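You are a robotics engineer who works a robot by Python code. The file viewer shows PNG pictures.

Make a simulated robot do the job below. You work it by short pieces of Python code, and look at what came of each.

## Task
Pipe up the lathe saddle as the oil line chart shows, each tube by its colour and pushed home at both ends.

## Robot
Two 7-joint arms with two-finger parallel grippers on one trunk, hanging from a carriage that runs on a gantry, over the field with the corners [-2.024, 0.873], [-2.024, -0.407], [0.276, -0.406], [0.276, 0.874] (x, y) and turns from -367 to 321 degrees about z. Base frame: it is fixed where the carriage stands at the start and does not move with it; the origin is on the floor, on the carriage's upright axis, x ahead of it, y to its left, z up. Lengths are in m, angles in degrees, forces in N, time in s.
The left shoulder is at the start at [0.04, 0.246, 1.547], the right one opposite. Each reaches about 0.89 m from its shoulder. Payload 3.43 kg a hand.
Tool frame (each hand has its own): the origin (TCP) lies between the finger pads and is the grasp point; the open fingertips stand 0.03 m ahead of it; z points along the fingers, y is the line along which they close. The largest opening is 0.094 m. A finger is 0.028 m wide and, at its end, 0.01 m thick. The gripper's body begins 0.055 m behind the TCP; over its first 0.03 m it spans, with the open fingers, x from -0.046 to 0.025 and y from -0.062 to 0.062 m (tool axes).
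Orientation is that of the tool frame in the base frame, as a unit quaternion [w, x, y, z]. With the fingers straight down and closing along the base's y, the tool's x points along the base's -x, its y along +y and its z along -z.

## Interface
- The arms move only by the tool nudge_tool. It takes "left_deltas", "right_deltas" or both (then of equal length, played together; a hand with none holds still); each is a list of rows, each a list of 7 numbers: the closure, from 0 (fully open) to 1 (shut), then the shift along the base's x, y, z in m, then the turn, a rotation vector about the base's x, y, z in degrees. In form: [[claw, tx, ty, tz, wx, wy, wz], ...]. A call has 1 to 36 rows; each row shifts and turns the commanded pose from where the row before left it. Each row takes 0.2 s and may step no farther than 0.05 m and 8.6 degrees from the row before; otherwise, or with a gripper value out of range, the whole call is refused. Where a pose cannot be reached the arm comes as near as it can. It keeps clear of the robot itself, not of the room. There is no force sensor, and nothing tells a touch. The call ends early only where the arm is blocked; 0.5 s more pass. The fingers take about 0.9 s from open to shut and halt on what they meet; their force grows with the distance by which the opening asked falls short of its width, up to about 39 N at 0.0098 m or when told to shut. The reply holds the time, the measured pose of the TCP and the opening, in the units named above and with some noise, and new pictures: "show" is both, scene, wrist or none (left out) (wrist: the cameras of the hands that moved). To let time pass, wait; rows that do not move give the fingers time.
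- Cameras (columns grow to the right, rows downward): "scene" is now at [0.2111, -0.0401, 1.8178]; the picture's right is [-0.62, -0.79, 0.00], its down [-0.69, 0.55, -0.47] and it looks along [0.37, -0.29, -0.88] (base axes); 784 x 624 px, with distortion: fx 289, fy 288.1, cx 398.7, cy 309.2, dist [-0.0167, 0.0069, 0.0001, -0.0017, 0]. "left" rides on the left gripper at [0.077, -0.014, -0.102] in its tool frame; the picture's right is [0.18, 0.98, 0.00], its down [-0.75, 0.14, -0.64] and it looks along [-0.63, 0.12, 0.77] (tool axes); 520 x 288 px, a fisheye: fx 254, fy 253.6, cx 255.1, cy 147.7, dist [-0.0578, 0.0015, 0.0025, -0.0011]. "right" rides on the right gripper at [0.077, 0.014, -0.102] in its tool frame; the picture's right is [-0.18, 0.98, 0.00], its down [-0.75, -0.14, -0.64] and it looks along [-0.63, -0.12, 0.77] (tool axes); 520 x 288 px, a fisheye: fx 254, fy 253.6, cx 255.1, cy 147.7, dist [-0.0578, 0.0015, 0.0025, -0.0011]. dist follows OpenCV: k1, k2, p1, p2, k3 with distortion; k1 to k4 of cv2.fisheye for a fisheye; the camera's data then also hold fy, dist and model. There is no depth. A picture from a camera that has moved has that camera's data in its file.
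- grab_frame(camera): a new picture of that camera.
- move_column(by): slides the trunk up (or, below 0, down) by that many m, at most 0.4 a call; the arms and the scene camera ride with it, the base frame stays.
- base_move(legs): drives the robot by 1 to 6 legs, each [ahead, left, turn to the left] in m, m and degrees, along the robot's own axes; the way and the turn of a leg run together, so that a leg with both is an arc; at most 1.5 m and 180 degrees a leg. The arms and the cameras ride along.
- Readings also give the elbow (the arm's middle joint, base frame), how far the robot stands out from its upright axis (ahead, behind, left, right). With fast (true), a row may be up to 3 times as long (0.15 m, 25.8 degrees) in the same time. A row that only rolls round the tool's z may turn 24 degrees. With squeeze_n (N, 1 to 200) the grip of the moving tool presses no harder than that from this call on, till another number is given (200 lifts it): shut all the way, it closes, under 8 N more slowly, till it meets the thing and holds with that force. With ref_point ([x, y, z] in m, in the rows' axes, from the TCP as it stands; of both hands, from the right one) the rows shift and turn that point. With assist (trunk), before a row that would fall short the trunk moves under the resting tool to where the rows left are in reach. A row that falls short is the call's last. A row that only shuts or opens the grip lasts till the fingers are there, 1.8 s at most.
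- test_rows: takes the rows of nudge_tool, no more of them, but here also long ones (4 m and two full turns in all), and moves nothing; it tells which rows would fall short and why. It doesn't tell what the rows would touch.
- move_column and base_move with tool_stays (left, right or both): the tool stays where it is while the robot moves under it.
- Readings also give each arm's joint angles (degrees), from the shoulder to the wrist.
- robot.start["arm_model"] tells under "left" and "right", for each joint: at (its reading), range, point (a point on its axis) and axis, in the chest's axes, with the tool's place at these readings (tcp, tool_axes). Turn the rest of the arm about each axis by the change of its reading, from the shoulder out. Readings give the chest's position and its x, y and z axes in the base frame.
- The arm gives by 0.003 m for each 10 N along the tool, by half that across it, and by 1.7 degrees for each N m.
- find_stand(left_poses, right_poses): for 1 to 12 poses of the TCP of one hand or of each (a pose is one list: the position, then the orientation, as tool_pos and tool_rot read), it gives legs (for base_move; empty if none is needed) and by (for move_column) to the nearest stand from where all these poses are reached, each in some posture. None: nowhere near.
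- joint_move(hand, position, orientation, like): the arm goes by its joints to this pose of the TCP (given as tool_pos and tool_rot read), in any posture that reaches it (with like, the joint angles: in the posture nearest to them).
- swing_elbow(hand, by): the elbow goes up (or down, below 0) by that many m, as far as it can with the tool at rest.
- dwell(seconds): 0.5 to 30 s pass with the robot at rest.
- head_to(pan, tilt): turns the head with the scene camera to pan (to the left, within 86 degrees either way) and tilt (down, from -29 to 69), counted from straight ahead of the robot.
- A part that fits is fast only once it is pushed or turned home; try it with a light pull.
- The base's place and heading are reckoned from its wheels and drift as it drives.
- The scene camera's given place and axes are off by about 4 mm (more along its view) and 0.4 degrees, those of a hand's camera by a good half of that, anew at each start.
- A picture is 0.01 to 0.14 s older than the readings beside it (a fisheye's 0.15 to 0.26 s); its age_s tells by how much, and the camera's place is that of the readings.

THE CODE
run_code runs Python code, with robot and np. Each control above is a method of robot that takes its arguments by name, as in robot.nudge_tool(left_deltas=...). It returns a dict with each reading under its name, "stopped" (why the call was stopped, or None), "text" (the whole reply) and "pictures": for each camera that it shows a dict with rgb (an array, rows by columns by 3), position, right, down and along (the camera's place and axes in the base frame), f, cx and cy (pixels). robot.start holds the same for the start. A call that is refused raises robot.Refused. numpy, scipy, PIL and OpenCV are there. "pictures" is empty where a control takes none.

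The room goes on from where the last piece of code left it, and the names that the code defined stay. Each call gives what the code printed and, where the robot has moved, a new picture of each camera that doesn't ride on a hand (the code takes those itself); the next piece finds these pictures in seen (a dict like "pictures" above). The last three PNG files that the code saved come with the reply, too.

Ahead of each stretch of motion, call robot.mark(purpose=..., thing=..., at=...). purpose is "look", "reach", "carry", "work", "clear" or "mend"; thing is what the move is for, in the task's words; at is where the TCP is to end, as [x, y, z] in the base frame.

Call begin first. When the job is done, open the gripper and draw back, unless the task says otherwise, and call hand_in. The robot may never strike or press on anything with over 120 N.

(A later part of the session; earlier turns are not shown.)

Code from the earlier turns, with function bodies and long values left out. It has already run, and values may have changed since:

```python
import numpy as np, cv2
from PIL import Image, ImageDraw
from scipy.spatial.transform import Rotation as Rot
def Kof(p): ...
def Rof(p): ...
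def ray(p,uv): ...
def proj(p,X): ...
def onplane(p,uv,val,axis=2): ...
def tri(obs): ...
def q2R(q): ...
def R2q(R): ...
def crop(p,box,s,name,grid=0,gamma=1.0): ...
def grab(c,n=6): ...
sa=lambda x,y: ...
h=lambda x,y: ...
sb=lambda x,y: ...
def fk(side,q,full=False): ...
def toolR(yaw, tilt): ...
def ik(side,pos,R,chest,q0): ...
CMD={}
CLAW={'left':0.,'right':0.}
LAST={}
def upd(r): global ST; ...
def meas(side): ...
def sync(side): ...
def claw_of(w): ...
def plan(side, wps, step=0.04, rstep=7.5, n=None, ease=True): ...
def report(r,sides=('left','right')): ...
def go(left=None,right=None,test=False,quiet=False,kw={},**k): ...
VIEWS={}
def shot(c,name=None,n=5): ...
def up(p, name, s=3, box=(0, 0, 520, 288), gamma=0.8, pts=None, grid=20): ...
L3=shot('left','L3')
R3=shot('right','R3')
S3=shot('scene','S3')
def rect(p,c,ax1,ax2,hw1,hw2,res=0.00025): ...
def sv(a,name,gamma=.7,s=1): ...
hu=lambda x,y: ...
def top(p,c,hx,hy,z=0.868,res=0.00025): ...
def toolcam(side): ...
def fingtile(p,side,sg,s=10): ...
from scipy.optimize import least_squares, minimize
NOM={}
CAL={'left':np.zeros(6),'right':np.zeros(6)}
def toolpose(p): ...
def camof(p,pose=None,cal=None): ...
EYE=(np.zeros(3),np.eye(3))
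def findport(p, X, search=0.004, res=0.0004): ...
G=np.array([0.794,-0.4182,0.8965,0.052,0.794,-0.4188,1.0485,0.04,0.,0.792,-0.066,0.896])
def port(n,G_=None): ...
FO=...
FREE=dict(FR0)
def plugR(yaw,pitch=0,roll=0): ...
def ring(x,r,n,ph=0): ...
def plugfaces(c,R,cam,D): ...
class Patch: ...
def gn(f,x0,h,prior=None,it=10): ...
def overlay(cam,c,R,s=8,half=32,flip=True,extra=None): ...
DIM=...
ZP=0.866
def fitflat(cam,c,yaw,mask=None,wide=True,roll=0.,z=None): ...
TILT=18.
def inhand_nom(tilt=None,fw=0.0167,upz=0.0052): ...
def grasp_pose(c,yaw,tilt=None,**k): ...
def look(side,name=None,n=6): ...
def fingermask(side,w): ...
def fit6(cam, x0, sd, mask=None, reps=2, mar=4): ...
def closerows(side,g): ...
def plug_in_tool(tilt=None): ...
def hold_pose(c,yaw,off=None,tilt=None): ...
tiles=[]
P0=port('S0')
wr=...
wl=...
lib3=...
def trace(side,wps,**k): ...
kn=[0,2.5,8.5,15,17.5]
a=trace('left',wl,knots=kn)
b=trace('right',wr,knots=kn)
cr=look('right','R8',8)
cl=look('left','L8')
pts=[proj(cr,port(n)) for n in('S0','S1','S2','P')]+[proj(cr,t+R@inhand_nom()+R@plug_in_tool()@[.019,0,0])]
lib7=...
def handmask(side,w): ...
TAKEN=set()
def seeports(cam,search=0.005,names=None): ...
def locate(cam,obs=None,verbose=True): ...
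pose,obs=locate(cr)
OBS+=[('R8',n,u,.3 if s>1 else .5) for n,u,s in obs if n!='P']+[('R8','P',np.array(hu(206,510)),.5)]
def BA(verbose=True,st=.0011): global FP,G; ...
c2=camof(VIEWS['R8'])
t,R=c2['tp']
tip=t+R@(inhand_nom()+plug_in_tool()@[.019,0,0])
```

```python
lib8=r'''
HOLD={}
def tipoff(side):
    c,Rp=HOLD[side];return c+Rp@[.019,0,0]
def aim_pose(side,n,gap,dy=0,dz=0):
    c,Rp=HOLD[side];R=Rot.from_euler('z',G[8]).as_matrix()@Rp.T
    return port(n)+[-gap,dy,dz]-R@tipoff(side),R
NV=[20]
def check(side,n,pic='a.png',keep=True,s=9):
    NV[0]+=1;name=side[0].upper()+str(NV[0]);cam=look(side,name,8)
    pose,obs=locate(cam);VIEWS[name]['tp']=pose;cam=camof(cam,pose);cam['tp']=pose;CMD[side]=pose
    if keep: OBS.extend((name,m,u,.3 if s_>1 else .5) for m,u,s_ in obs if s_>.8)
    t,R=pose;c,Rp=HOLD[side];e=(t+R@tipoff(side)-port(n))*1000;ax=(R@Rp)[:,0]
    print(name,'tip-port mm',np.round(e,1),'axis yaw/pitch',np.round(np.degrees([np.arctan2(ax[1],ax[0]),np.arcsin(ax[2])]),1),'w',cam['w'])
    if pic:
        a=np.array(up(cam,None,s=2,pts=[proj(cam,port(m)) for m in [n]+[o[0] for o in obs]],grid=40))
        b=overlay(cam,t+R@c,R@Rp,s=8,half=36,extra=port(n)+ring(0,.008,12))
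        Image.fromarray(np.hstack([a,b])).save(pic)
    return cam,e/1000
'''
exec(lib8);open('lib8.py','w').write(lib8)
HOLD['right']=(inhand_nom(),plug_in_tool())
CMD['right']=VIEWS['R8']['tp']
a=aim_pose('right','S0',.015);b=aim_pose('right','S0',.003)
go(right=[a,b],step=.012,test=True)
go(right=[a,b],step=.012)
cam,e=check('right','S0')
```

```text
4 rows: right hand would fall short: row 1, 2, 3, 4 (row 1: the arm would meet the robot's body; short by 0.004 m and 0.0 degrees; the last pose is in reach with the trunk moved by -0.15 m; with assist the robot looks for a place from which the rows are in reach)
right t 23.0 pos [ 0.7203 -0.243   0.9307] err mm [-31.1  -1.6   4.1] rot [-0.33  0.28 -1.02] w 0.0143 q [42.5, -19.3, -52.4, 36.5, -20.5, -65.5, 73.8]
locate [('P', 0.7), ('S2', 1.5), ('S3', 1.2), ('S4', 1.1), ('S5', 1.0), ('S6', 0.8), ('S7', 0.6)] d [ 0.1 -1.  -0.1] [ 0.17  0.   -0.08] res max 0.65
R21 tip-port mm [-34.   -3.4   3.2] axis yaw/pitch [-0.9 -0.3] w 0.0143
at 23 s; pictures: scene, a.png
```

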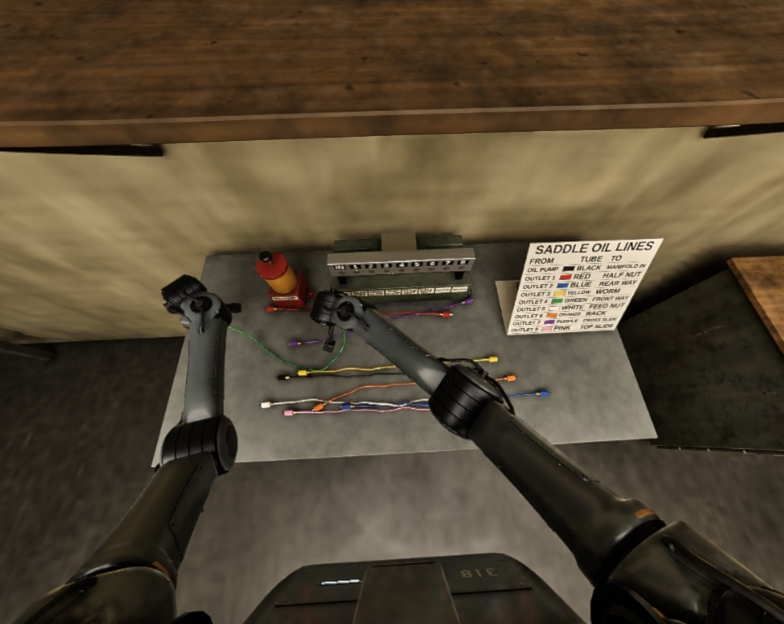

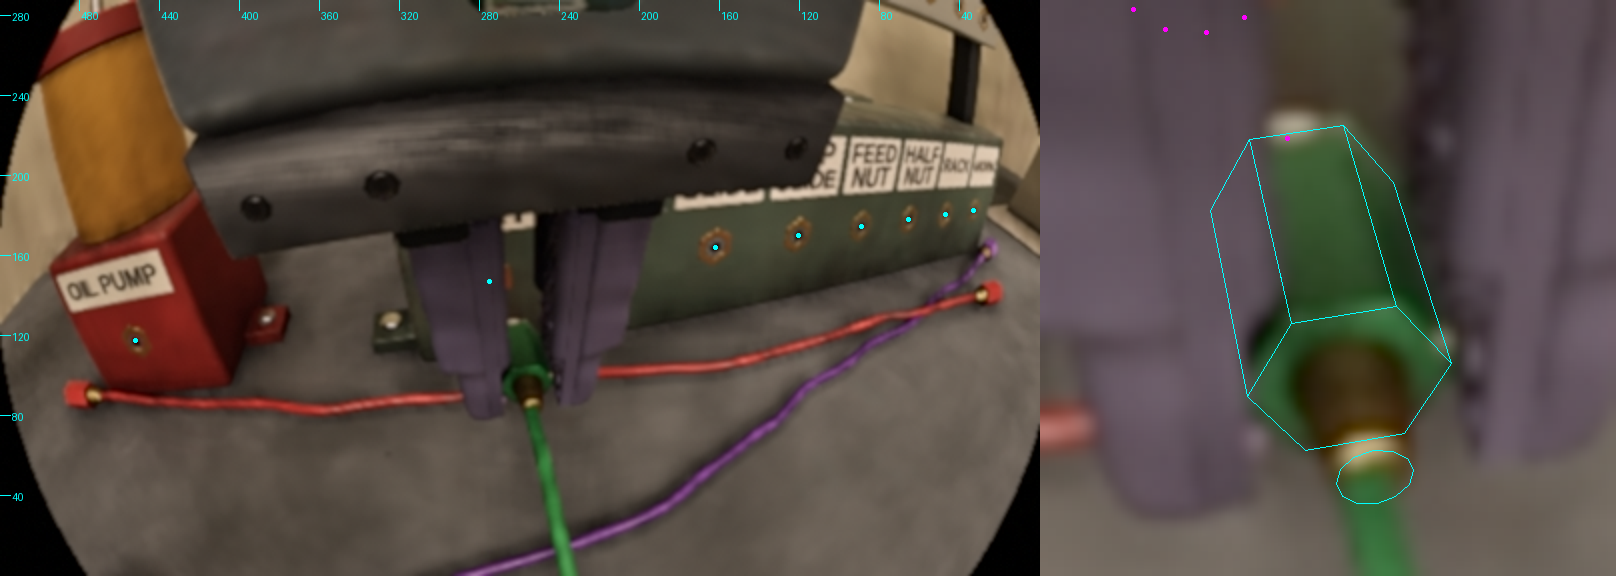

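```python
print(LAST['text'][:700])
def P7(pr): return [*map(float,pr[0]),*map(float,R2q(pr[1]))]
HOLD['left']=(inhand_nom(),plug_in_tool())
rp=[aim_pose('right','S0',-.014),aim_pose('right','S7',-.014),aim_pose('right','M0',-.014),aim_pose('right','M1',-.014),aim_pose('right','M8',-.014),grasp_pose((.477,-.804,.866),-91),grasp_pose((.497,-.58,.866),-80),grasp_pose((.457,-.65,.866),-90),grasp_pose((.733,-.555,.866),-96)]
lp=[aim_pose('left','P',-.014),aim_pose('left','S5',-.014),aim_pose('left','M7',-.014),aim_pose('left','M6',-.014),grasp_pose((.72,.17,.866),80),grasp_pose((.468,-.09,.866),90),grasp_pose((.475,-.25,.866),90),grasp_pose((.49,-.03,.866),90),grasp_pose((.70,-.36,.866),70)]
r=robot.find_stand(left_poses=[P7(x) for x in lp],right_poses=[P7(x) for x in rp]);print(r)
r=robot.find_stand(right_poses=[P7(x) for x in rp]);print(r)
for ch in ([0.171,-0.388,1.438],[0.21,-0.388,1.438],[0.24,-0.388,1.438],[0.21,-0.388,1.38],[0.21,-0.35,1.438]):
    print(ch)
    for side,ps in(('right',rp),('left',lp)):
        out=[]
        for p_,R_ in ps:
            q,e=ik(side,p_,R_,np.array(ch),np.array([25,10,-40,70,10,-80,80.]));out.append((round(q[1]),round(q[3]),round(q[5]),round(e)))
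        print('  ',side,out)
```

```text
t: 23.0
left_tool_pos: [0.7181, 0.1381, 0.9463]
left_tool_rot: [0.12, -0.635, 0.756, 0.104]
left_grip_width: 0.0141
left_joint angles: [26.5, 15.1, 6.3, 59.9, 37.9, -79.5, 30.3]
left_elbow: [0.3864, -0.0506, 1.1576]
right_tool_pos: [0.7203, -0.243, 0.9307]
right_tool_rot: [0.154, 0.007, 0.988, -0.004]
right_grip_width: 0.0143
right_joint angles: [42.5, -19.3, -52.4, 36.5, -20.5, -65.5, 73.8]
right_elbow: [0.4361, -0.4973, 1.2173]
right hand out of reach, approached as far as the arm can: row 1 (row 1: the arm would meet the robot's body; short by 0.005 m and 0.0 degrees)
right joints allow a turn about the tool's z of: [0.0, -280.0]
trunk travel left (down, up): [-0.59, 0.191]
robot x, y, he
{'stopped': None, 'text': 'legs: None\nby: None', 'legs': None, 'by': None, 'pictures': {}}
{'stopped': None, 'text': 'legs: [[0.1047, 0.075, 0.0]]\nby: -0.1', 'legs': [[0.1047, 0.075, 0.0]], 'by': -0.1, 'pictures': {}}
[0.171, -0.388, 1.438]
   right [(-23, 24, -58, 18), (9, 70, -70, 0), (-19, 44, -79, 0), (-15, 54, -84, 0), (-1, 88, -95, 0), (20, 107, -88, 0), (26, 105, -99, 0), (32, 111, -97, 0), (-3, 48, -88, 0)]
   left [(13, 69, -68, 0), (-20, 26, -59, 0), (-22, 38, -77, 0), (-17, 49, -82, 0), (24, 49, -71, 0), (30, 110, -95, 0), (22, 102, -104, 0), (25, 107, -91, 0), (-8, 52, -87, 0)]
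[0.21, -0.388, 1.438]
   right [(-22, 31, -62, 0), (11, 80, -73, 0), (-18, 60, -88, 0), (-14, 70, -92, 0), (3, 97, -98, 0), (19, 111, -86, 0), (31, 109, -99, 0), (36, 115, -96, 0), (0, 59, -93, 0)]
   left [(12, 78, -71, 0), (-13, 42, -64, 0), (-20, 54, -86, 0), (-15, 65, -90, 0), (23, 62, -75, 0), (34, 115, -93, 0), (25, 106, -104, 0), (27, 112, -90, 0), (-5, 62, -91, 0)]
[0.24, -0.388, 1.438]
   right [(-17, 42, -66, 0), (11, 86, -74, 0), (-16, 70, -93, 0), (-12, 78, -95, 0), (4, 103, -99, 0), (18, 114, -83, 0), (34, 113, -98, 0), (40, 118, -95, 0), (4, 68, -96, 0)]
   left [(14, 84, -71, 0), (-9, 52, -68, 0), (-18, 66, -92, 0), (-14, 74, -94, 0), (20, 70, -77, 0), (38, 118, -92, 0), (28, 109, -104, 0), (28, 115, -88, 0), (-2, 68, -94, 0)]
[0.21, -0.388, 1.38]
   right [(-18, 43, -71, 0), (4, 88, -84, 0), (-19, 68, -97, 0), (-15, 75, -100, 0), (4, 101, -106, 0), (25, 121, -95, 0), (33, 119, -107, 0), (41, 125, -104, 0), (5, 72, -104, 0)]
   left [(4, 87, -83, 0), (-11, 55, -76, 0), (-21, 64, -96, 0), (-17, 72, -98, 0), (19, 72, -84, 0), (40, 125, -102, 0), (27, 116, -113, 0), (32, 122, -99, 0), (-2, 72, -101, 0)]
[0.21, -0.35, 1.438]
   right [(-13, 42, -64, 0), (11, 80, -72, 0), (-14, 69, -92, 0), (-10, 77, -94, 0), (1, 98, -98, 0), (13, 109, -83, 0), (33, 111, -96, 0), (35, 116, -93, 0), (3, 62, -93, 0)]
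   left [(13, 79, -71, 0), (-21, 32, -63, 0), (-23, 46, -81, 8), (-19, 55, -86, 0), (21, 67, -78, 0), (35, 114, -96, 0), (20, 103, -106, 0), (30, 112, -93, 0), (-10, 56, -90, 0)]
at 23 s; pictures: scene
```

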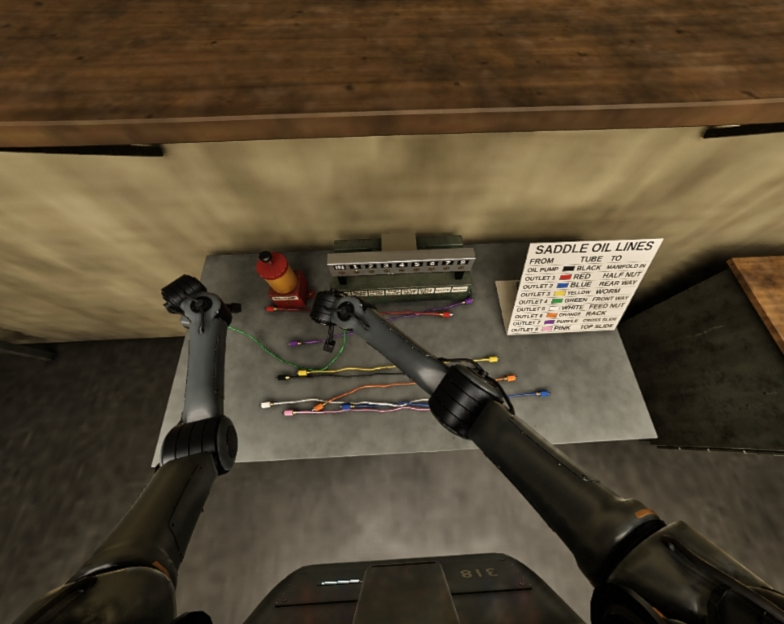

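```python
for ch in ([0.262,-0.385,1.438],):
    for side,ps in(('right',rp),('left',lp)):
        print(side,[(round(q[1]),round(q[3]),round(q[5]),round(e)) for q,e in [ik(side,p_,R_,np.array(ch),np.array([25,10,-40,70,10,-80,80.])) for p_,R_ in ps]])
lib3=lib3.replace("    for i in range(0,N,36):\n","    tx=robot.test_rows(**{s+'_deltas':v[0][:36] for s,v in pl.items()})['text']\n    if 'fall short' in tx: raise RuntimeError('not moved: '+tx)\n    for i in range(0,N,36):\n").replace("        if r['stopped']: break\n","        if 'out of reach' in r['text'] and not r['stopped']: r['stopped']='short'\n        if r['stopped']: break\n")
exec(lib3[lib3.index("def go("):lib3.index("VIEWS={}")]);open('lib3.py','w').write(lib3)
robot.mark(purpose='carry',thing='green tube to FRONT WAY',at=list(map(float,b[0])))
r=robot.base_move(legs=[[0.09,0.003,0]],tool_stays='both');upd(r);print(r['text'])
sync('left');cam,e=check('right','S0',keep=False)
```

```text
right [(-14, 50, -70, 0), (12, 90, -75, 0), (-14, 76, -95, 0), (-10, 82, -97, 0), (6, 108, -101, 0), (15, 116, -81, 0), (36, 115, -98, 0), (43, 120, -93, 0), (7, 74, -98, 0)]
left [(14, 88, -71, 0), (-8, 58, -72, 0), (-17, 71, -94, 0), (-12, 79, -96, 0), (19, 75, -78, 0), (40, 119, -91, 0), (29, 111, -104, 0), (30, 117, -87, 0), (-1, 72, -95, 0)]
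t: 25.5
left_tool_pos: [0.7185, 0.1384, 0.9466]
left_tool_rot: [0.12, -0.635, 0.756, 0.104]
left_grip_width: 0.0141
left_joint angles: [9.2, 16.6, 7.8, 81.9, 43.7, -86.7, 26.3]
left_elbow: [0.3839, -0.0396, 1.1224]
right_tool_pos: [0.7201, -0.2445, 0.9307]
right_tool_rot: [0.155, 0.008, 0.988, -0.003]
right_grip_width: 0.0143
right_joint angles: [29.3, -10.2, -57.9, 64.2, -21.6, -78.4, 80.2]
right_elbow: [0.476, -0.546, 1.1599]
trunk travel left (down, up): [-0.59, 0.191]
robot x, y, heading: [0.2626, -0.3873, 0.2]
stands out: [0.505, 0.094, 0.55, 0.313]
chest position: [0.2613, -0.3846, 1.437]
chest axes: [[1.0, -0.0015, -0.0002], [0.0015, 1.0, 0.0], [0.0002, 0.0, 1.0]]
head pan, tilt: [-3.0, 65.9]
locate [('P', 0.7), ('S2', 1.5), ('S3', 1.3), ('S4', 1.2), ('S5', 1.0), ('S6', 0.9), ('S7', 0.6)] d [2.3 0.4 0.1] [ 0.13 -0.01 -0.04] res max 0.71
R22 tip-port mm [-31.8  -3.3   3.8] axis yaw/pitch [-1.  -0.2] w 0.0143
at 26 s; pictures: scene, a.png
```

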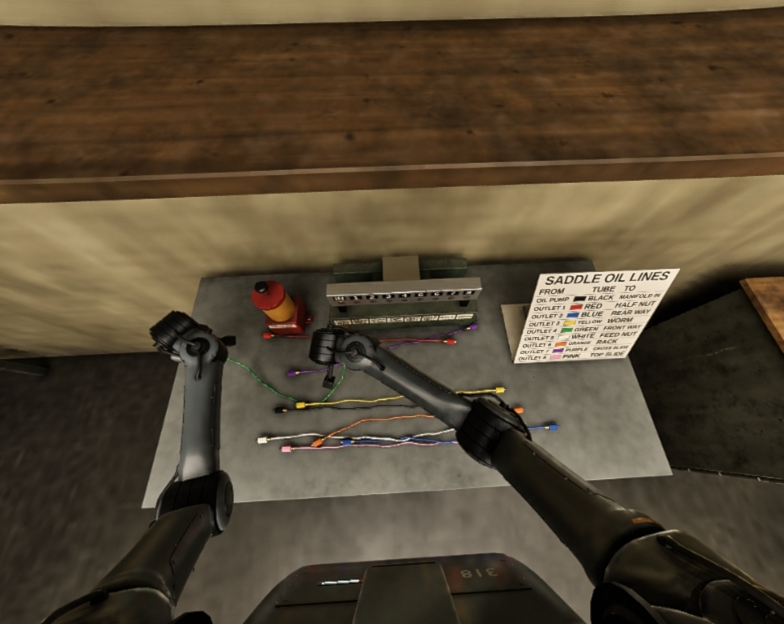

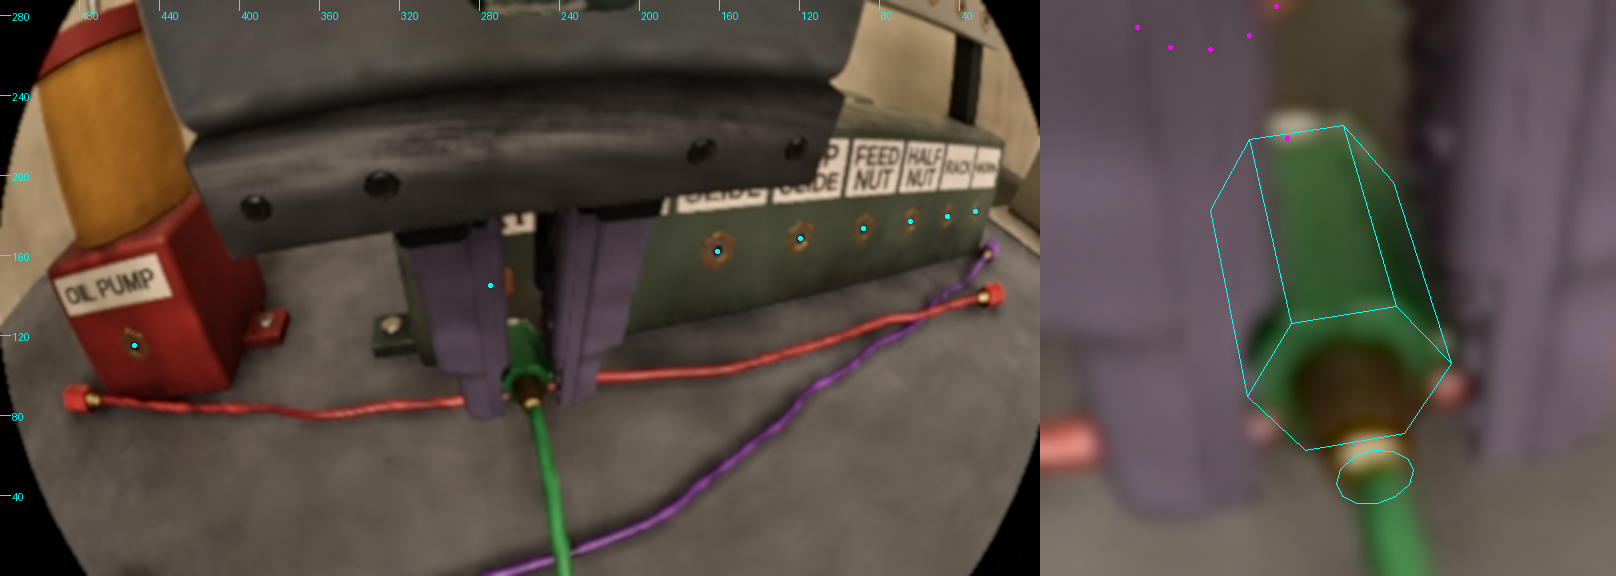

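```python
WO=np.array([.0023,.0005,0.])
_tp0=toolpose
def toolpose(p):
    t,R=_tp0(p);return t+p.get('wo',0),R
def look(side,name=None,n=6):
    p=shot(side,name,n);p['wo']=WO.copy();p['tp']=toolpose(p);CMD[side]=p['tp'];return camof(p)
def report(r,sides=('left','right')):
    for s in sides:
        p,R=meas(s);p=p+WO
        print(s,'t',r['t'],'pos',p,'err mm',np.round((p-CMD[s][0])*1000,1),'rot',np.round(np.degrees(Rot.from_matrix(R@CMD[s][1].T).as_rotvec()),1),'w',r[s+'_grip_width'],'q',[round(v) for v in r[s+'_joint angles']])
    if r['stopped']: print('STOPPED',r['stopped'])
def sync(side): t,R=meas(side);CMD[side]=(t+WO,R)
sync('left')
a=aim_pose('right','S0',.015);b=aim_pose('right','S0',.003)
go(right=[a,b],step=.012)
cam,e=check('right','S0',keep=False)
```

```text
right t 26.6 pos [ 0.7508 -0.2415  0.9281] err mm [-0.6 -0.1  1.5] rot [-0.  -0.2  0.1] w 0.0143 q [33, -12, -57, 57, -21, -74, 78]
locate [('P', 0.7), ('S2', 1.5), ('S3', 1.4), ('S4', 0.6)] d [-4.1 -0.5 -1. ] [ 0.02  0.02 -0.21] res max 10.54
R23 tip-port mm [-6.6 -0.8 -0.1] axis yaw/pitch [0.  0.1] w 0.0143
at 27 s; pictures: scene, a.png
```

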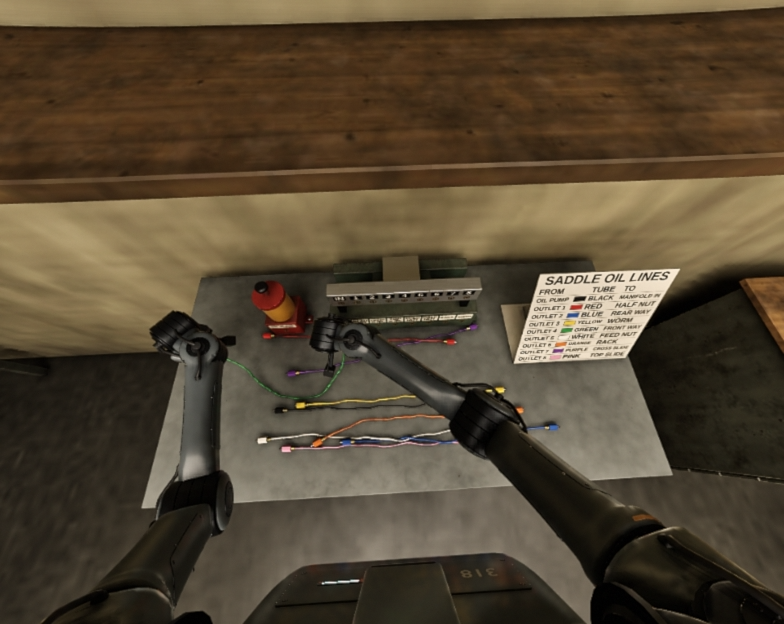

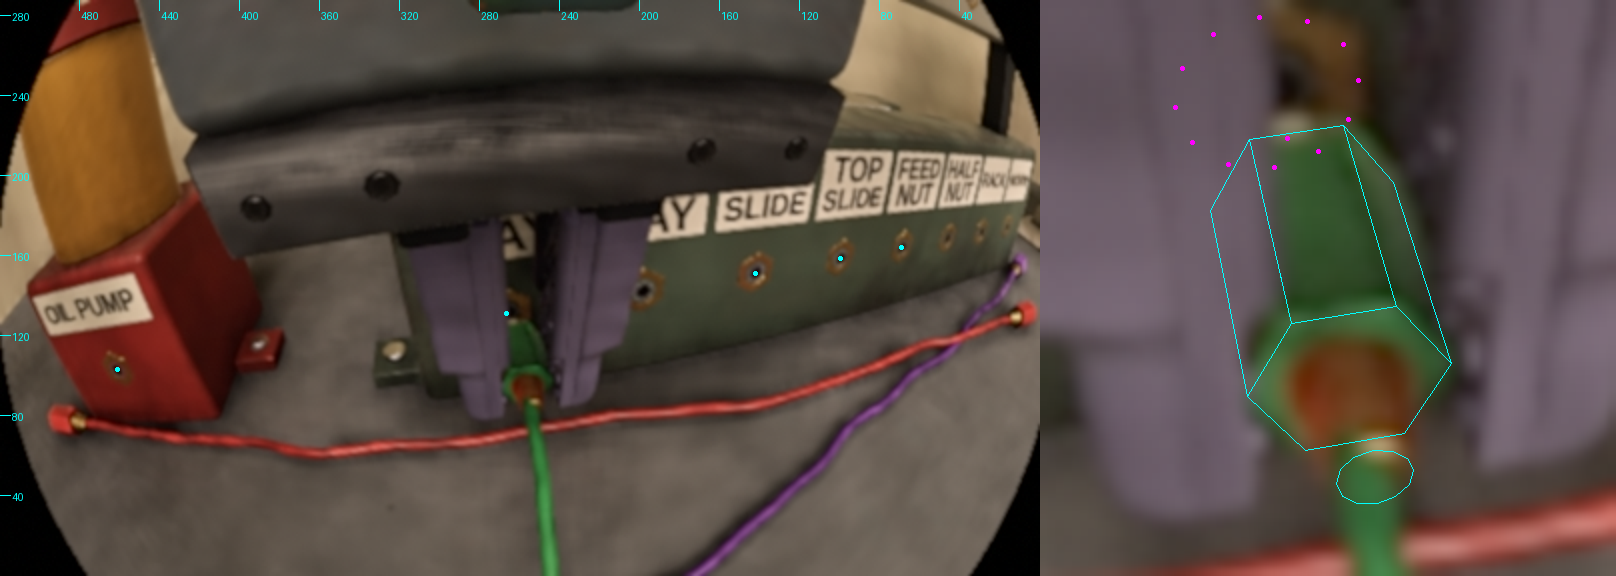

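```python
_loc0=locate
def locate(cam,obs=None,verbose=True):
    o=[x for x in seeports(cam,search=.009) if x[2]>.75] or seeports(cam,search=.009)
    pose,_=_loc0(cam,o,verbose=False)
    c2=camof(cam,pose);o=seeports(c2,search=.003)
    o=[x for x in o if np.abs(proj(c2,port(x[0]))-x[1]).max()<2.5]
    return _loc0(cam,o,verbose)
cam,e=check('right','S0',keep=False)
p=VIEWS['R%d'%NV[0]];print(p['tool'][0],_tp0(p)[0],p['tp'][0], 'fk',fk('right',LAST['right_joint angles'])[0]+LAST['chest position'])
for n in('R8','R21','R22'): p=VIEWS[n];print(n,p['tool'][0],_tp0(p)[0],p['tp'][0])
```

```text
locate [('P', 0.7), ('S2', 1.5), ('S3', 1.5), ('S4', 1.1), ('S5', 1.0)] d [-3.9 -0.9 -1.2] [ 0.12  0.02 -0.1 ] res max 0.36
R24 tip-port mm [-6.3 -1.1 -0.3] axis yaw/pitch [0.1 0.1] w 0.0143
[ 0.7485 -0.242   0.9281] [ 0.7496 -0.2421  0.9275] [ 0.748  -0.2425  0.9262] fk [ 0.7487 -0.2404  0.9279]
R8 [ 0.7196 -0.2436  0.9316] [ 0.7199 -0.2439  0.9312] [ 0.7196 -0.2441  0.9301]
R21 [ 0.7203 -0.243   0.9307] [ 0.7204 -0.2431  0.93  ] [ 0.7205 -0.2441  0.9299]
R22 [ 0.7201 -0.2445  0.9307] [ 0.7204 -0.2444  0.9304] [ 0.7227 -0.244   0.9305]
at 27 s; pictures: a.png
```

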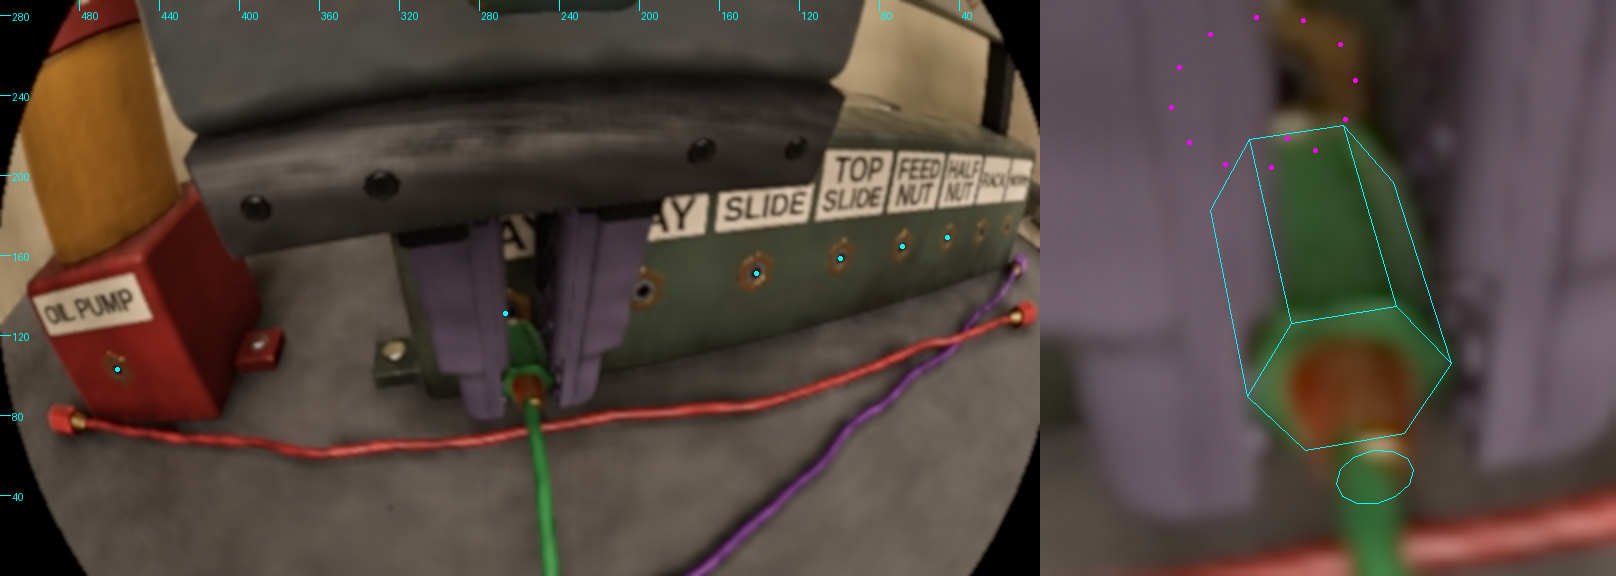

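```python
r=robot.dwell(seconds=0.5);upd(r);print(r['t'],r['right_tool_pos'])
cam,e=check('right','S0',keep=False)
p=VIEWS['R%d'%NV[0]];print(p['tool'][0],_tp0(p)[0],p['tp'][0],p['age_s'])
```

```text
27.1 [0.7485, -0.2419, 0.9281]
locate [('P', 0.8), ('S2', 1.4), ('S3', 1.4), ('S4', 1.1), ('S5', 1.0)] d [-1.8 -0.3 -0.1] [ 0.13  0.01 -0.09] res max 0.35
R25 tip-port mm [-4.3 -0.3  0.9] axis yaw/pitch [0.1 0.1] w 0.0143
[ 0.7485 -0.2419  0.9281] [ 0.7496 -0.2419  0.9275] [ 0.7501 -0.2417  0.9274] 0.231
at 27 s; pictures: scene, a.png
```

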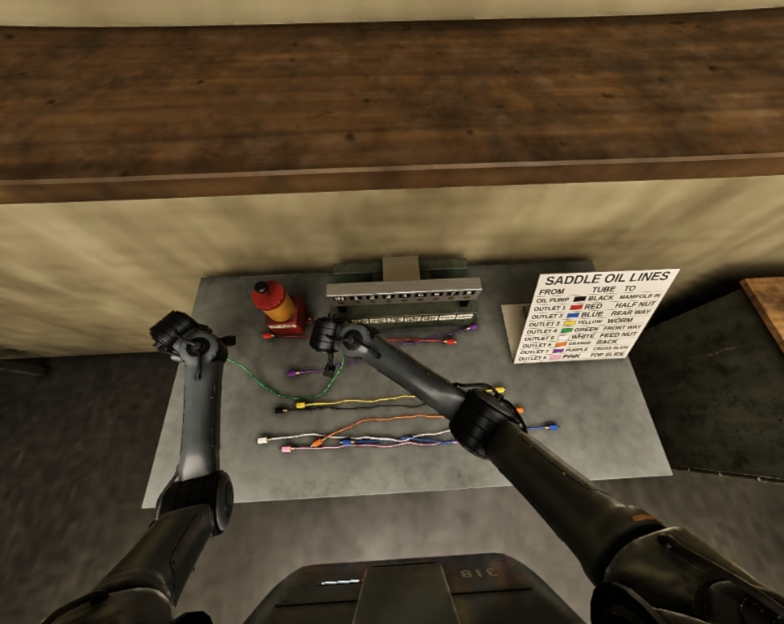

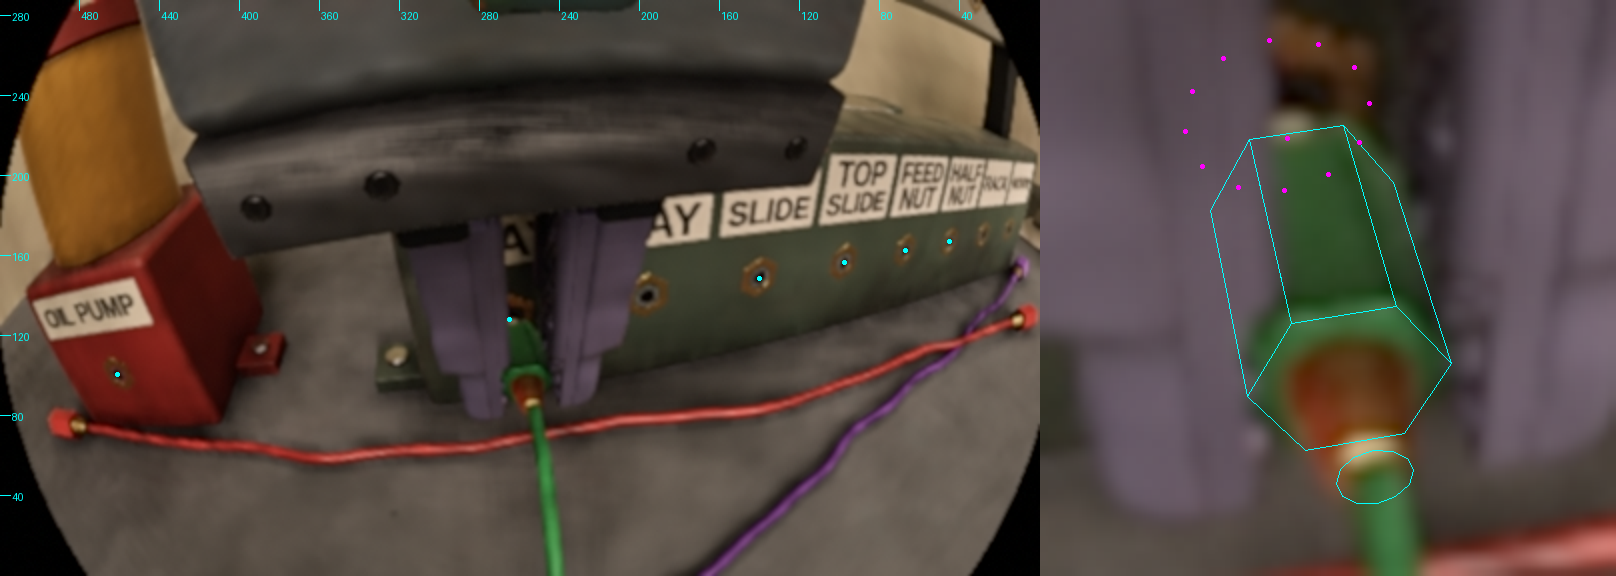

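```python
WO=np.array([.001,.0003,0.])
lib3=lib3.replace("def go(left=None,right=None,test=False,quiet=False,kw={},**k):","def go(left=None,right=None,test=False,quiet=False,kw={},settle=0,**k):").replace("    N=len(list(pl.values())[0][0])\n","    for v in pl.values(): v[0].extend([[v[2],0,0,0,0,0,0]]*settle)\n    N=len(list(pl.values())[0][0])\n")
exec(lib3[lib3.index("def go("):lib3.index("VIEWS={}")]);open('lib3.py','w').write(lib3)
robot.mark(purpose='work',thing='green tube into FRONT WAY',at=list(map(float,aim_pose('right','S0',-.008)[0])))
a=aim_pose('right','S0',.001);b=aim_pose('right','S0',-.011)
go(right=[a,b],step=.003,settle=2);goal=CMD['right']
cam,e=check('right','S0',keep=False)
```

```text
right t 28.7 pos [ 0.7585 -0.2419  0.9231] err mm [-6.9 -0.5 -3.5] rot [-0.4  0.8 -0.1] w 0.0127 q [34, -14, -55, 53, -21, -73, 76]
locate [('P', 0.8), ('S2', 1.5), ('S3', 1.4), ('S4', 1.2), ('S5', 0.9)] d [ 0.3 -0.8  0.3] [ 0.06 -0.   -0.03] res max 0.35
R26 tip-port mm [ 4.  -0.1 -3.4] axis yaw/pitch [ 0.2 -0.8] w 0.0127
at 29 s; pictures: scene, a.png
```

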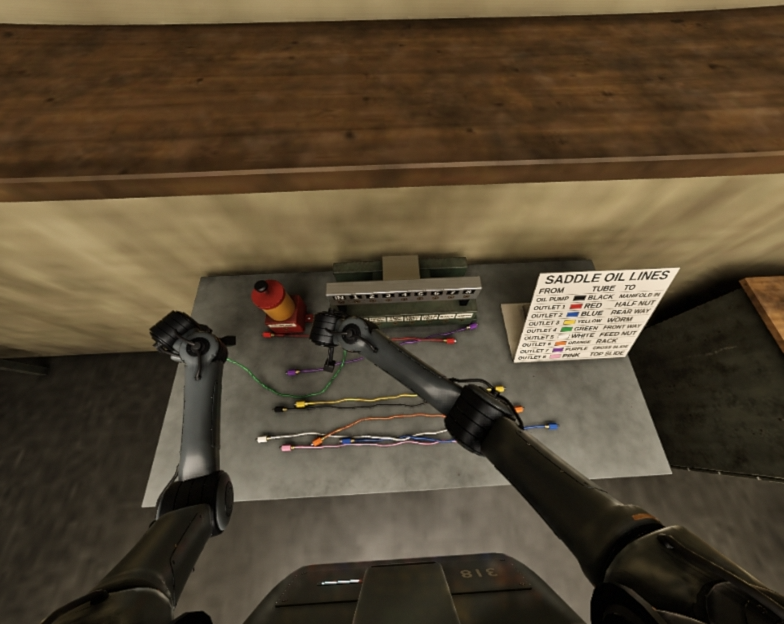

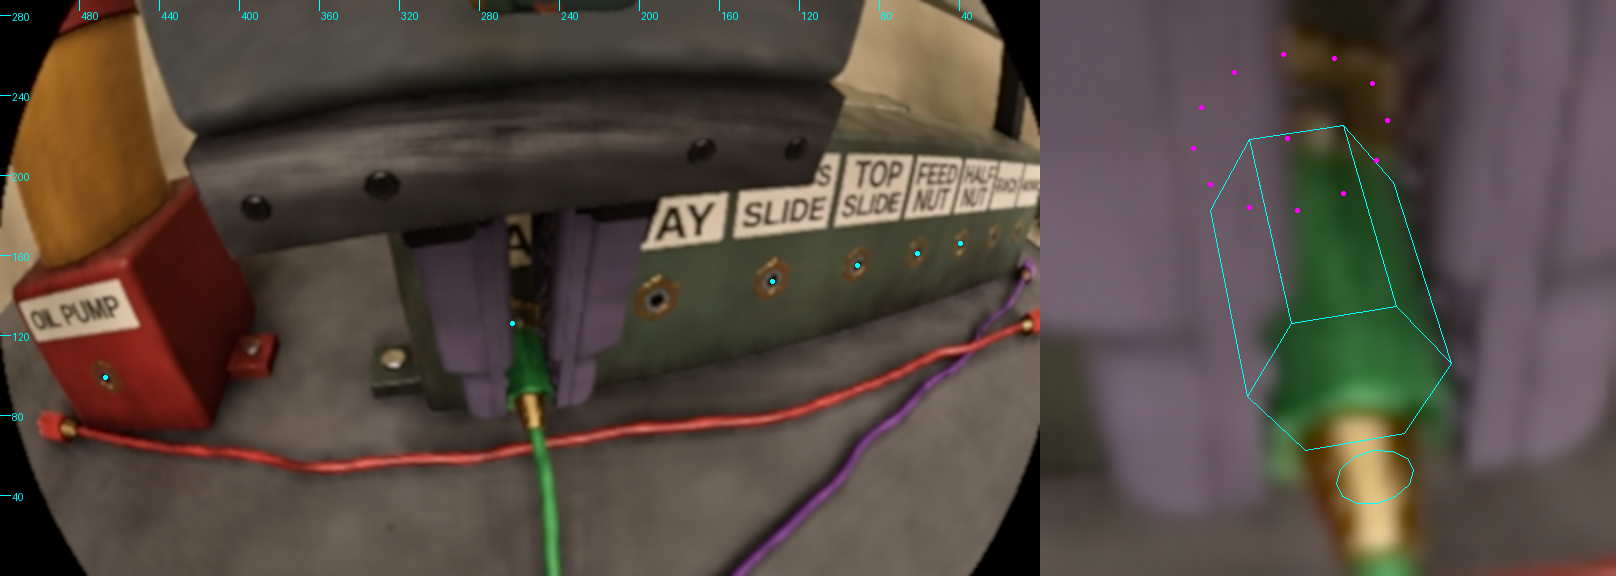

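```python
cam=camof(VIEWS['R26']);cam['tp']=VIEWS['R26']['tp']
big=shot('right',None,24);cam['rgb']=big['rgb']
m=fingermask('right',.0127);t,R=cam['tp'];best=[]
for pitch in(10,20,30):
    tip=port('S0')+[0,-.001,0];c0=tip-plugR(0,pitch,30)@[.019,0,0]
    x,e=fit6(cam,np.r_[c0,0,pitch,30],[.003,.002,.003,3,10,6],m);print(x,e,'tip',(x[:3]+plugR(*x[3:])@[.019,0,0]-port('S0'))*1000);best.append((e,x))
x=min(best,key=lambda z:z[0])[1]
a=np.array(up(cam,None,s=11,box=(225,65,290,150),grid=10,gamma=.5));b=overlay(cam,x[:3],plugR(*x[3:]),s=11,half=42,extra=port('S0')+np.vstack([ring(0,.008,12),[[0,0,0]]]))
Image.fromarray(np.hstack([a[:924],b])).save('a.png')
sv(np.hstack([rect(cam,port(n),(0,-1,0),(0,0,-1),.014,.014,.00005) for n in('S0','S1','S2')]),'b.png',gamma=.55)
```

```text
[ 0.7784 -0.2434  0.8857 -1.7105 24.0126 63.2296] 4.373696300011465 tip [ 9.1528 -2.6481 -5.365 ]
[ 0.7771 -0.2434  0.8868 -2.019  22.8723 62.6694] 4.408687509955726 tip [ 8.0334 -2.7029 -4.6424]
[ 0.7688 -0.2417  0.8939 -0.4219 15.7996 11.8418] 4.600206231957725 tip [ 0.4988 -0.5241  0.3004]
at 29 s; pictures: a.png, b.png
```

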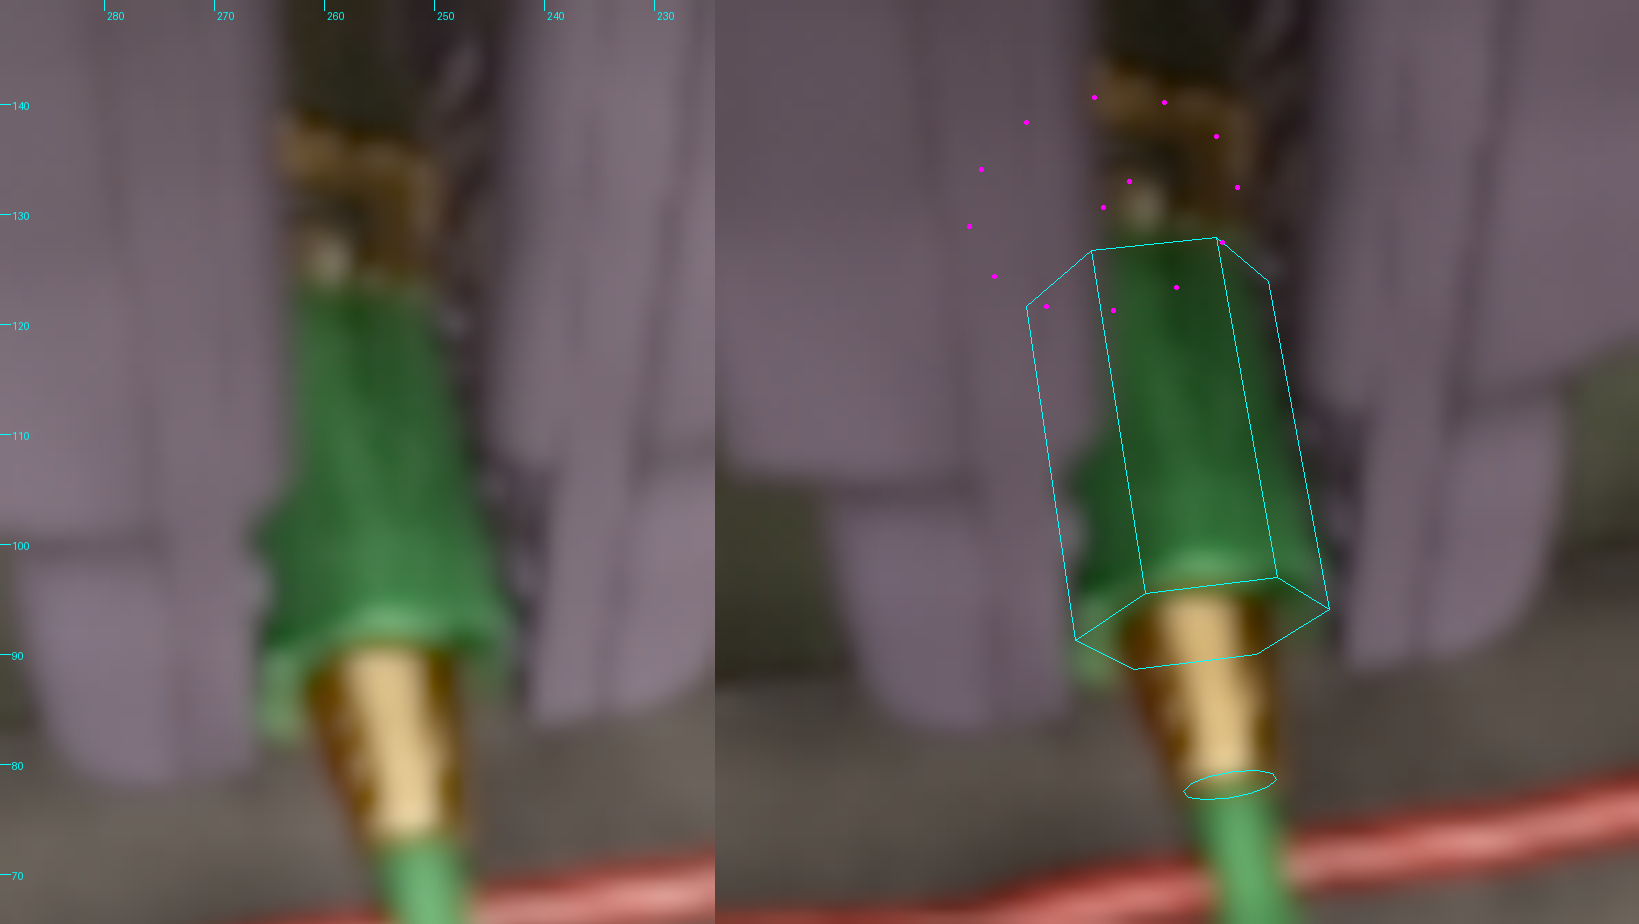

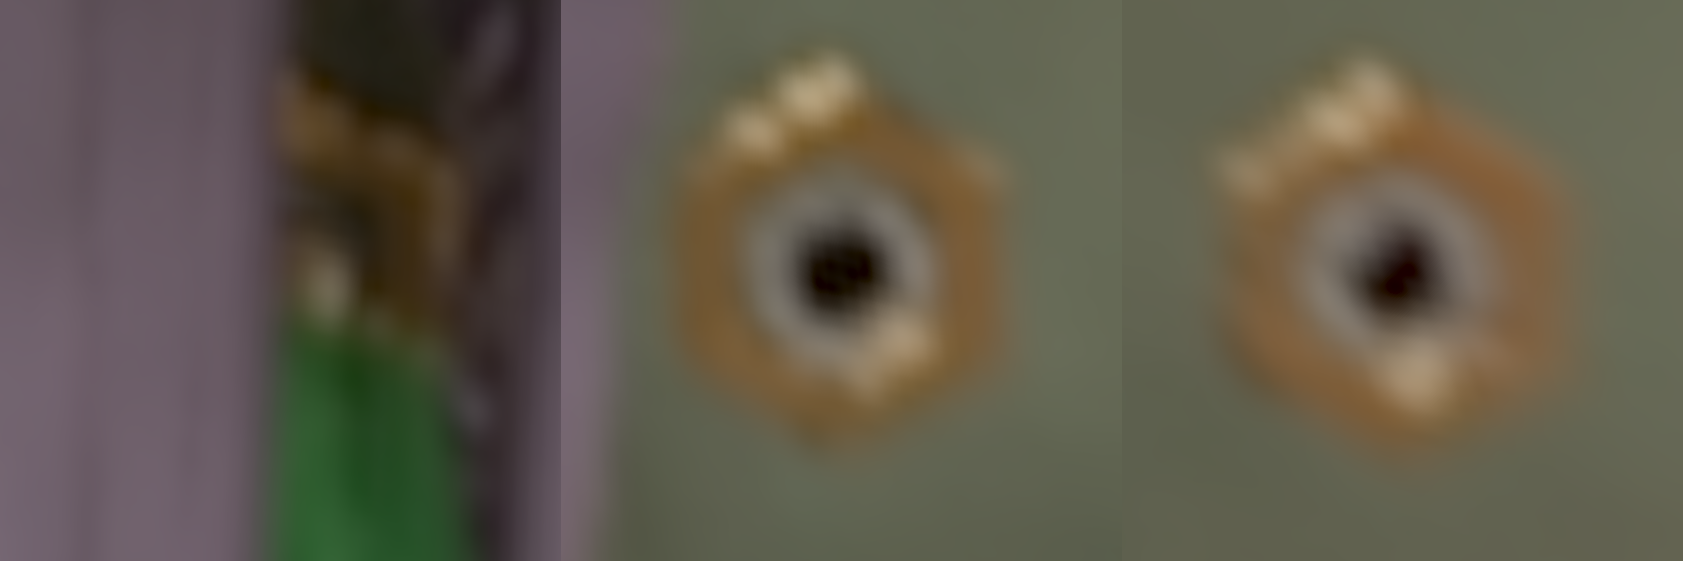

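```python
print('post',tri([(camof(VIEWS['R8']),hu(1424,183)),(camof(VIEWS['L2']),hu(1180,566))]),onplane(camof(VIEWS['L2']),hu(1180,566),.955),onplane(camof(VIEWS['L2']),hu(1218,569),.955))
TILT=14.
def inhand_nom(tilt=None,fw=0.0170,upz=0.0065):
    a=np.radians(TILT if tilt is None else tilt);f=np.array([-np.cos(a),0,np.sin(a)]);u=np.array([-np.sin(a),0,-np.cos(a)])
    return np.array([0.0135,0,0.0301])+fw*f+upz*u
CMD['right']=goal
robot.mark(purpose='mend',thing='green plug, tipped in the fingers',at=[0.703,-0.242,0.90])
g=grasp_pose((0.718,-0.2415,ZP+.009),0)
go(right=[(goal[0]+[-.02,0,.001],goal[1]),(g[0]+[.004,0,.018],g[1]),g],step=.012,settle=1)
cam=look('right','R30');t,R=cam['tp']
a=np.array(up(cam,None,s=2,grid=40));b=np.array(up(cam,None,s=6,box=(210,55,306,151),grid=10,gamma=.55))
Image.fromarray(np.hstack([a,b])).save('a.png')
```

```text
post (array([ 0.8237, -0.5841,  0.9527]), [array([-0.8, -1.4]), array([0.3, 1.7])]) [ 0.8166 -0.5818  0.955 ] [ 0.8172 -0.6031  0.955 ]
right t 30.5 pos [ 0.7067 -0.2414  0.9005] err mm [-0.1  0.1 -0.5] rot [-0.2 -0.   0.3] w 0.0127 q [28, -12, -56, 59, -21, -76, 77]
at 30 s; pictures: scene, a.png
```

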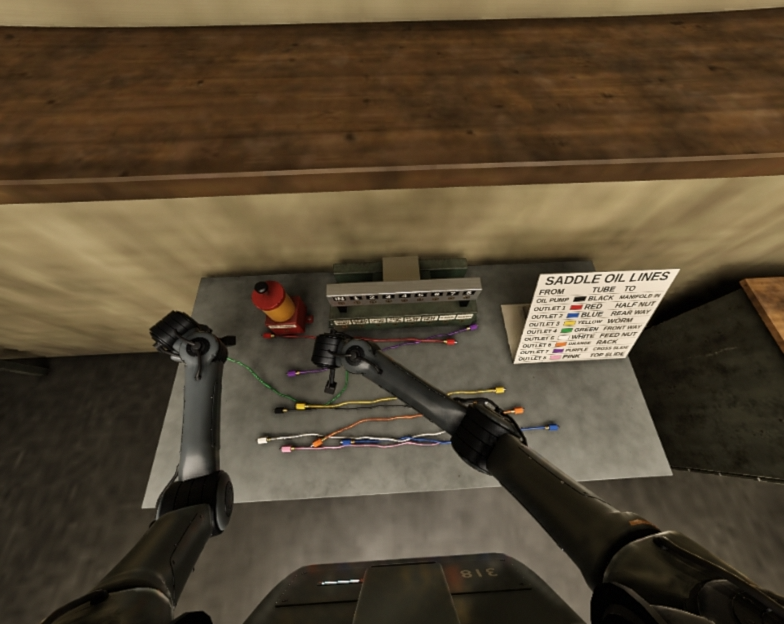

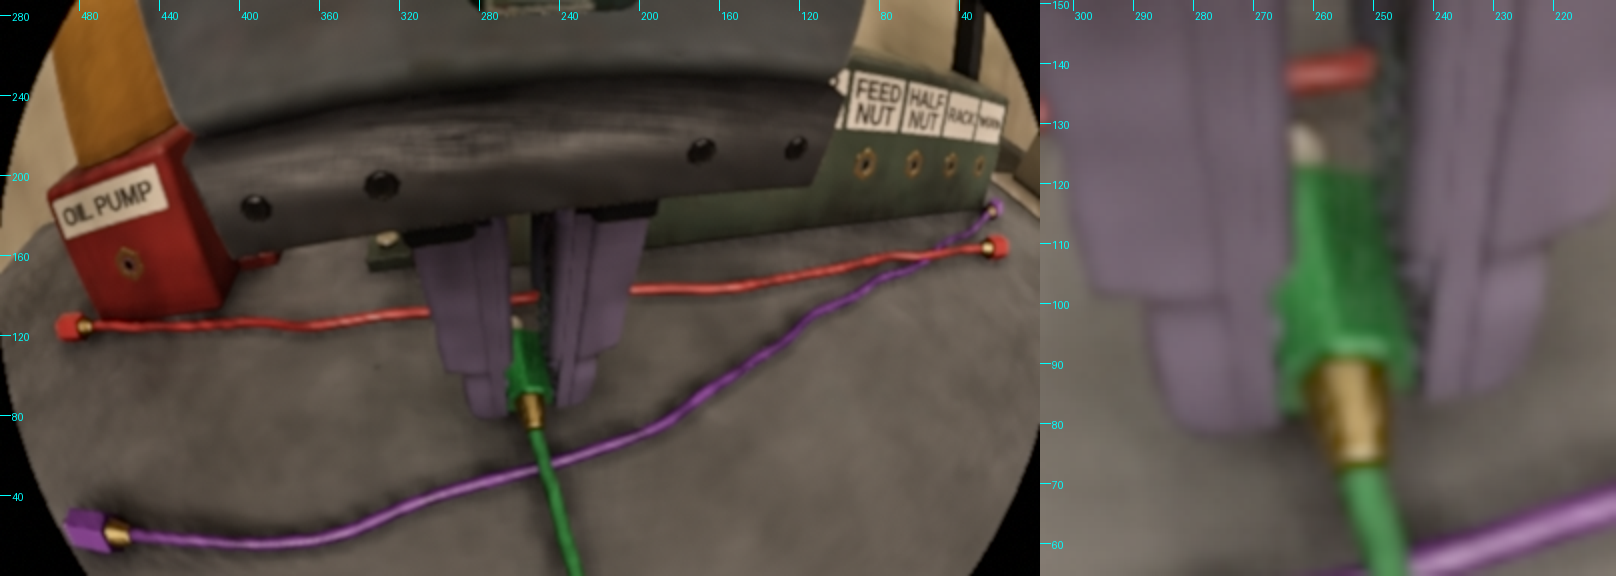

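```python
g=grasp_pose((0.715,-0.2415,ZP+.004),0)
r=robot.nudge_tool(right_deltas=[[1.,0,0,-.003,0,0,0],[claw_of(.024),0,0,0,0,0,0]]);upd(r);CLAW['right']=claw_of(.024);sync('right')
go(right=[g],settle=1)
cam=look('right','R31');pose,obs=locate(cam);cam=camof(cam,pose);cam['tp']=pose;CMD['right']=pose
def findflat(cam,c,yaw,spread=.004,dyaw=(0,)):
    m=handmask(cam['cam'],cam['w']);best=None;f=np.array([np.cos(np.radians(yaw)),np.sin(np.radians(yaw)),0]);l=np.array([-f[1],f[0],0])
    P_=Patch(cam,np.r_[c[:2],ZP],plugR(yaw),mask=m,mar=int(4+spread*1500));cands=[]
    for a in np.arange(-spread*1.5,spread*1.5+1e-6,.002):
        for b in np.arange(-spread,spread+1e-6,.0015):
            for dy in dyaw:
                x=np.r_[c[:2],ZP]+a*f+b*l;r=P_.res(x,plugR(yaw+dy),DIM);cands.append((r@r,np.r_[x,yaw+dy,0,0]))
    cands.sort(key=lambda z:z[0])
    return fit6(cam,cands[0][1],[.003,.003,0,5,0,0],m)
x,e=findflat(cam,(.715,-.2415),-5,dyaw=(-8,0,8));print(x,e)
a=np.array(up(cam,None,s=2,grid=40));Image.fromarray(np.hstack([a,overlay(cam,x[:3],plugR(*x[3:]),s=8,half=36)])).save('a.png')
```

```text
right t 31.9 pos [ 0.704  -0.2423  0.896 ] err mm [ 0.2 -0.8  0. ] rot [-0.1  0.1 -0.2] w 0.0235 q [28, -12, -57, 59, -20, -75, 78]
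locate [('P', 0.8), ('S4', 1.2), ('S5', 1.1), ('S6', 0.9), ('S7', 0.7)] d [2.4 1.2 0.6] [ 0.09 -0.01  0.17] res max 0.45
[ 0.7206 -0.2431  0.866   6.3413  0.      0.    ] 3.4676587976503113
at 32 s; pictures: scene, a.png
```

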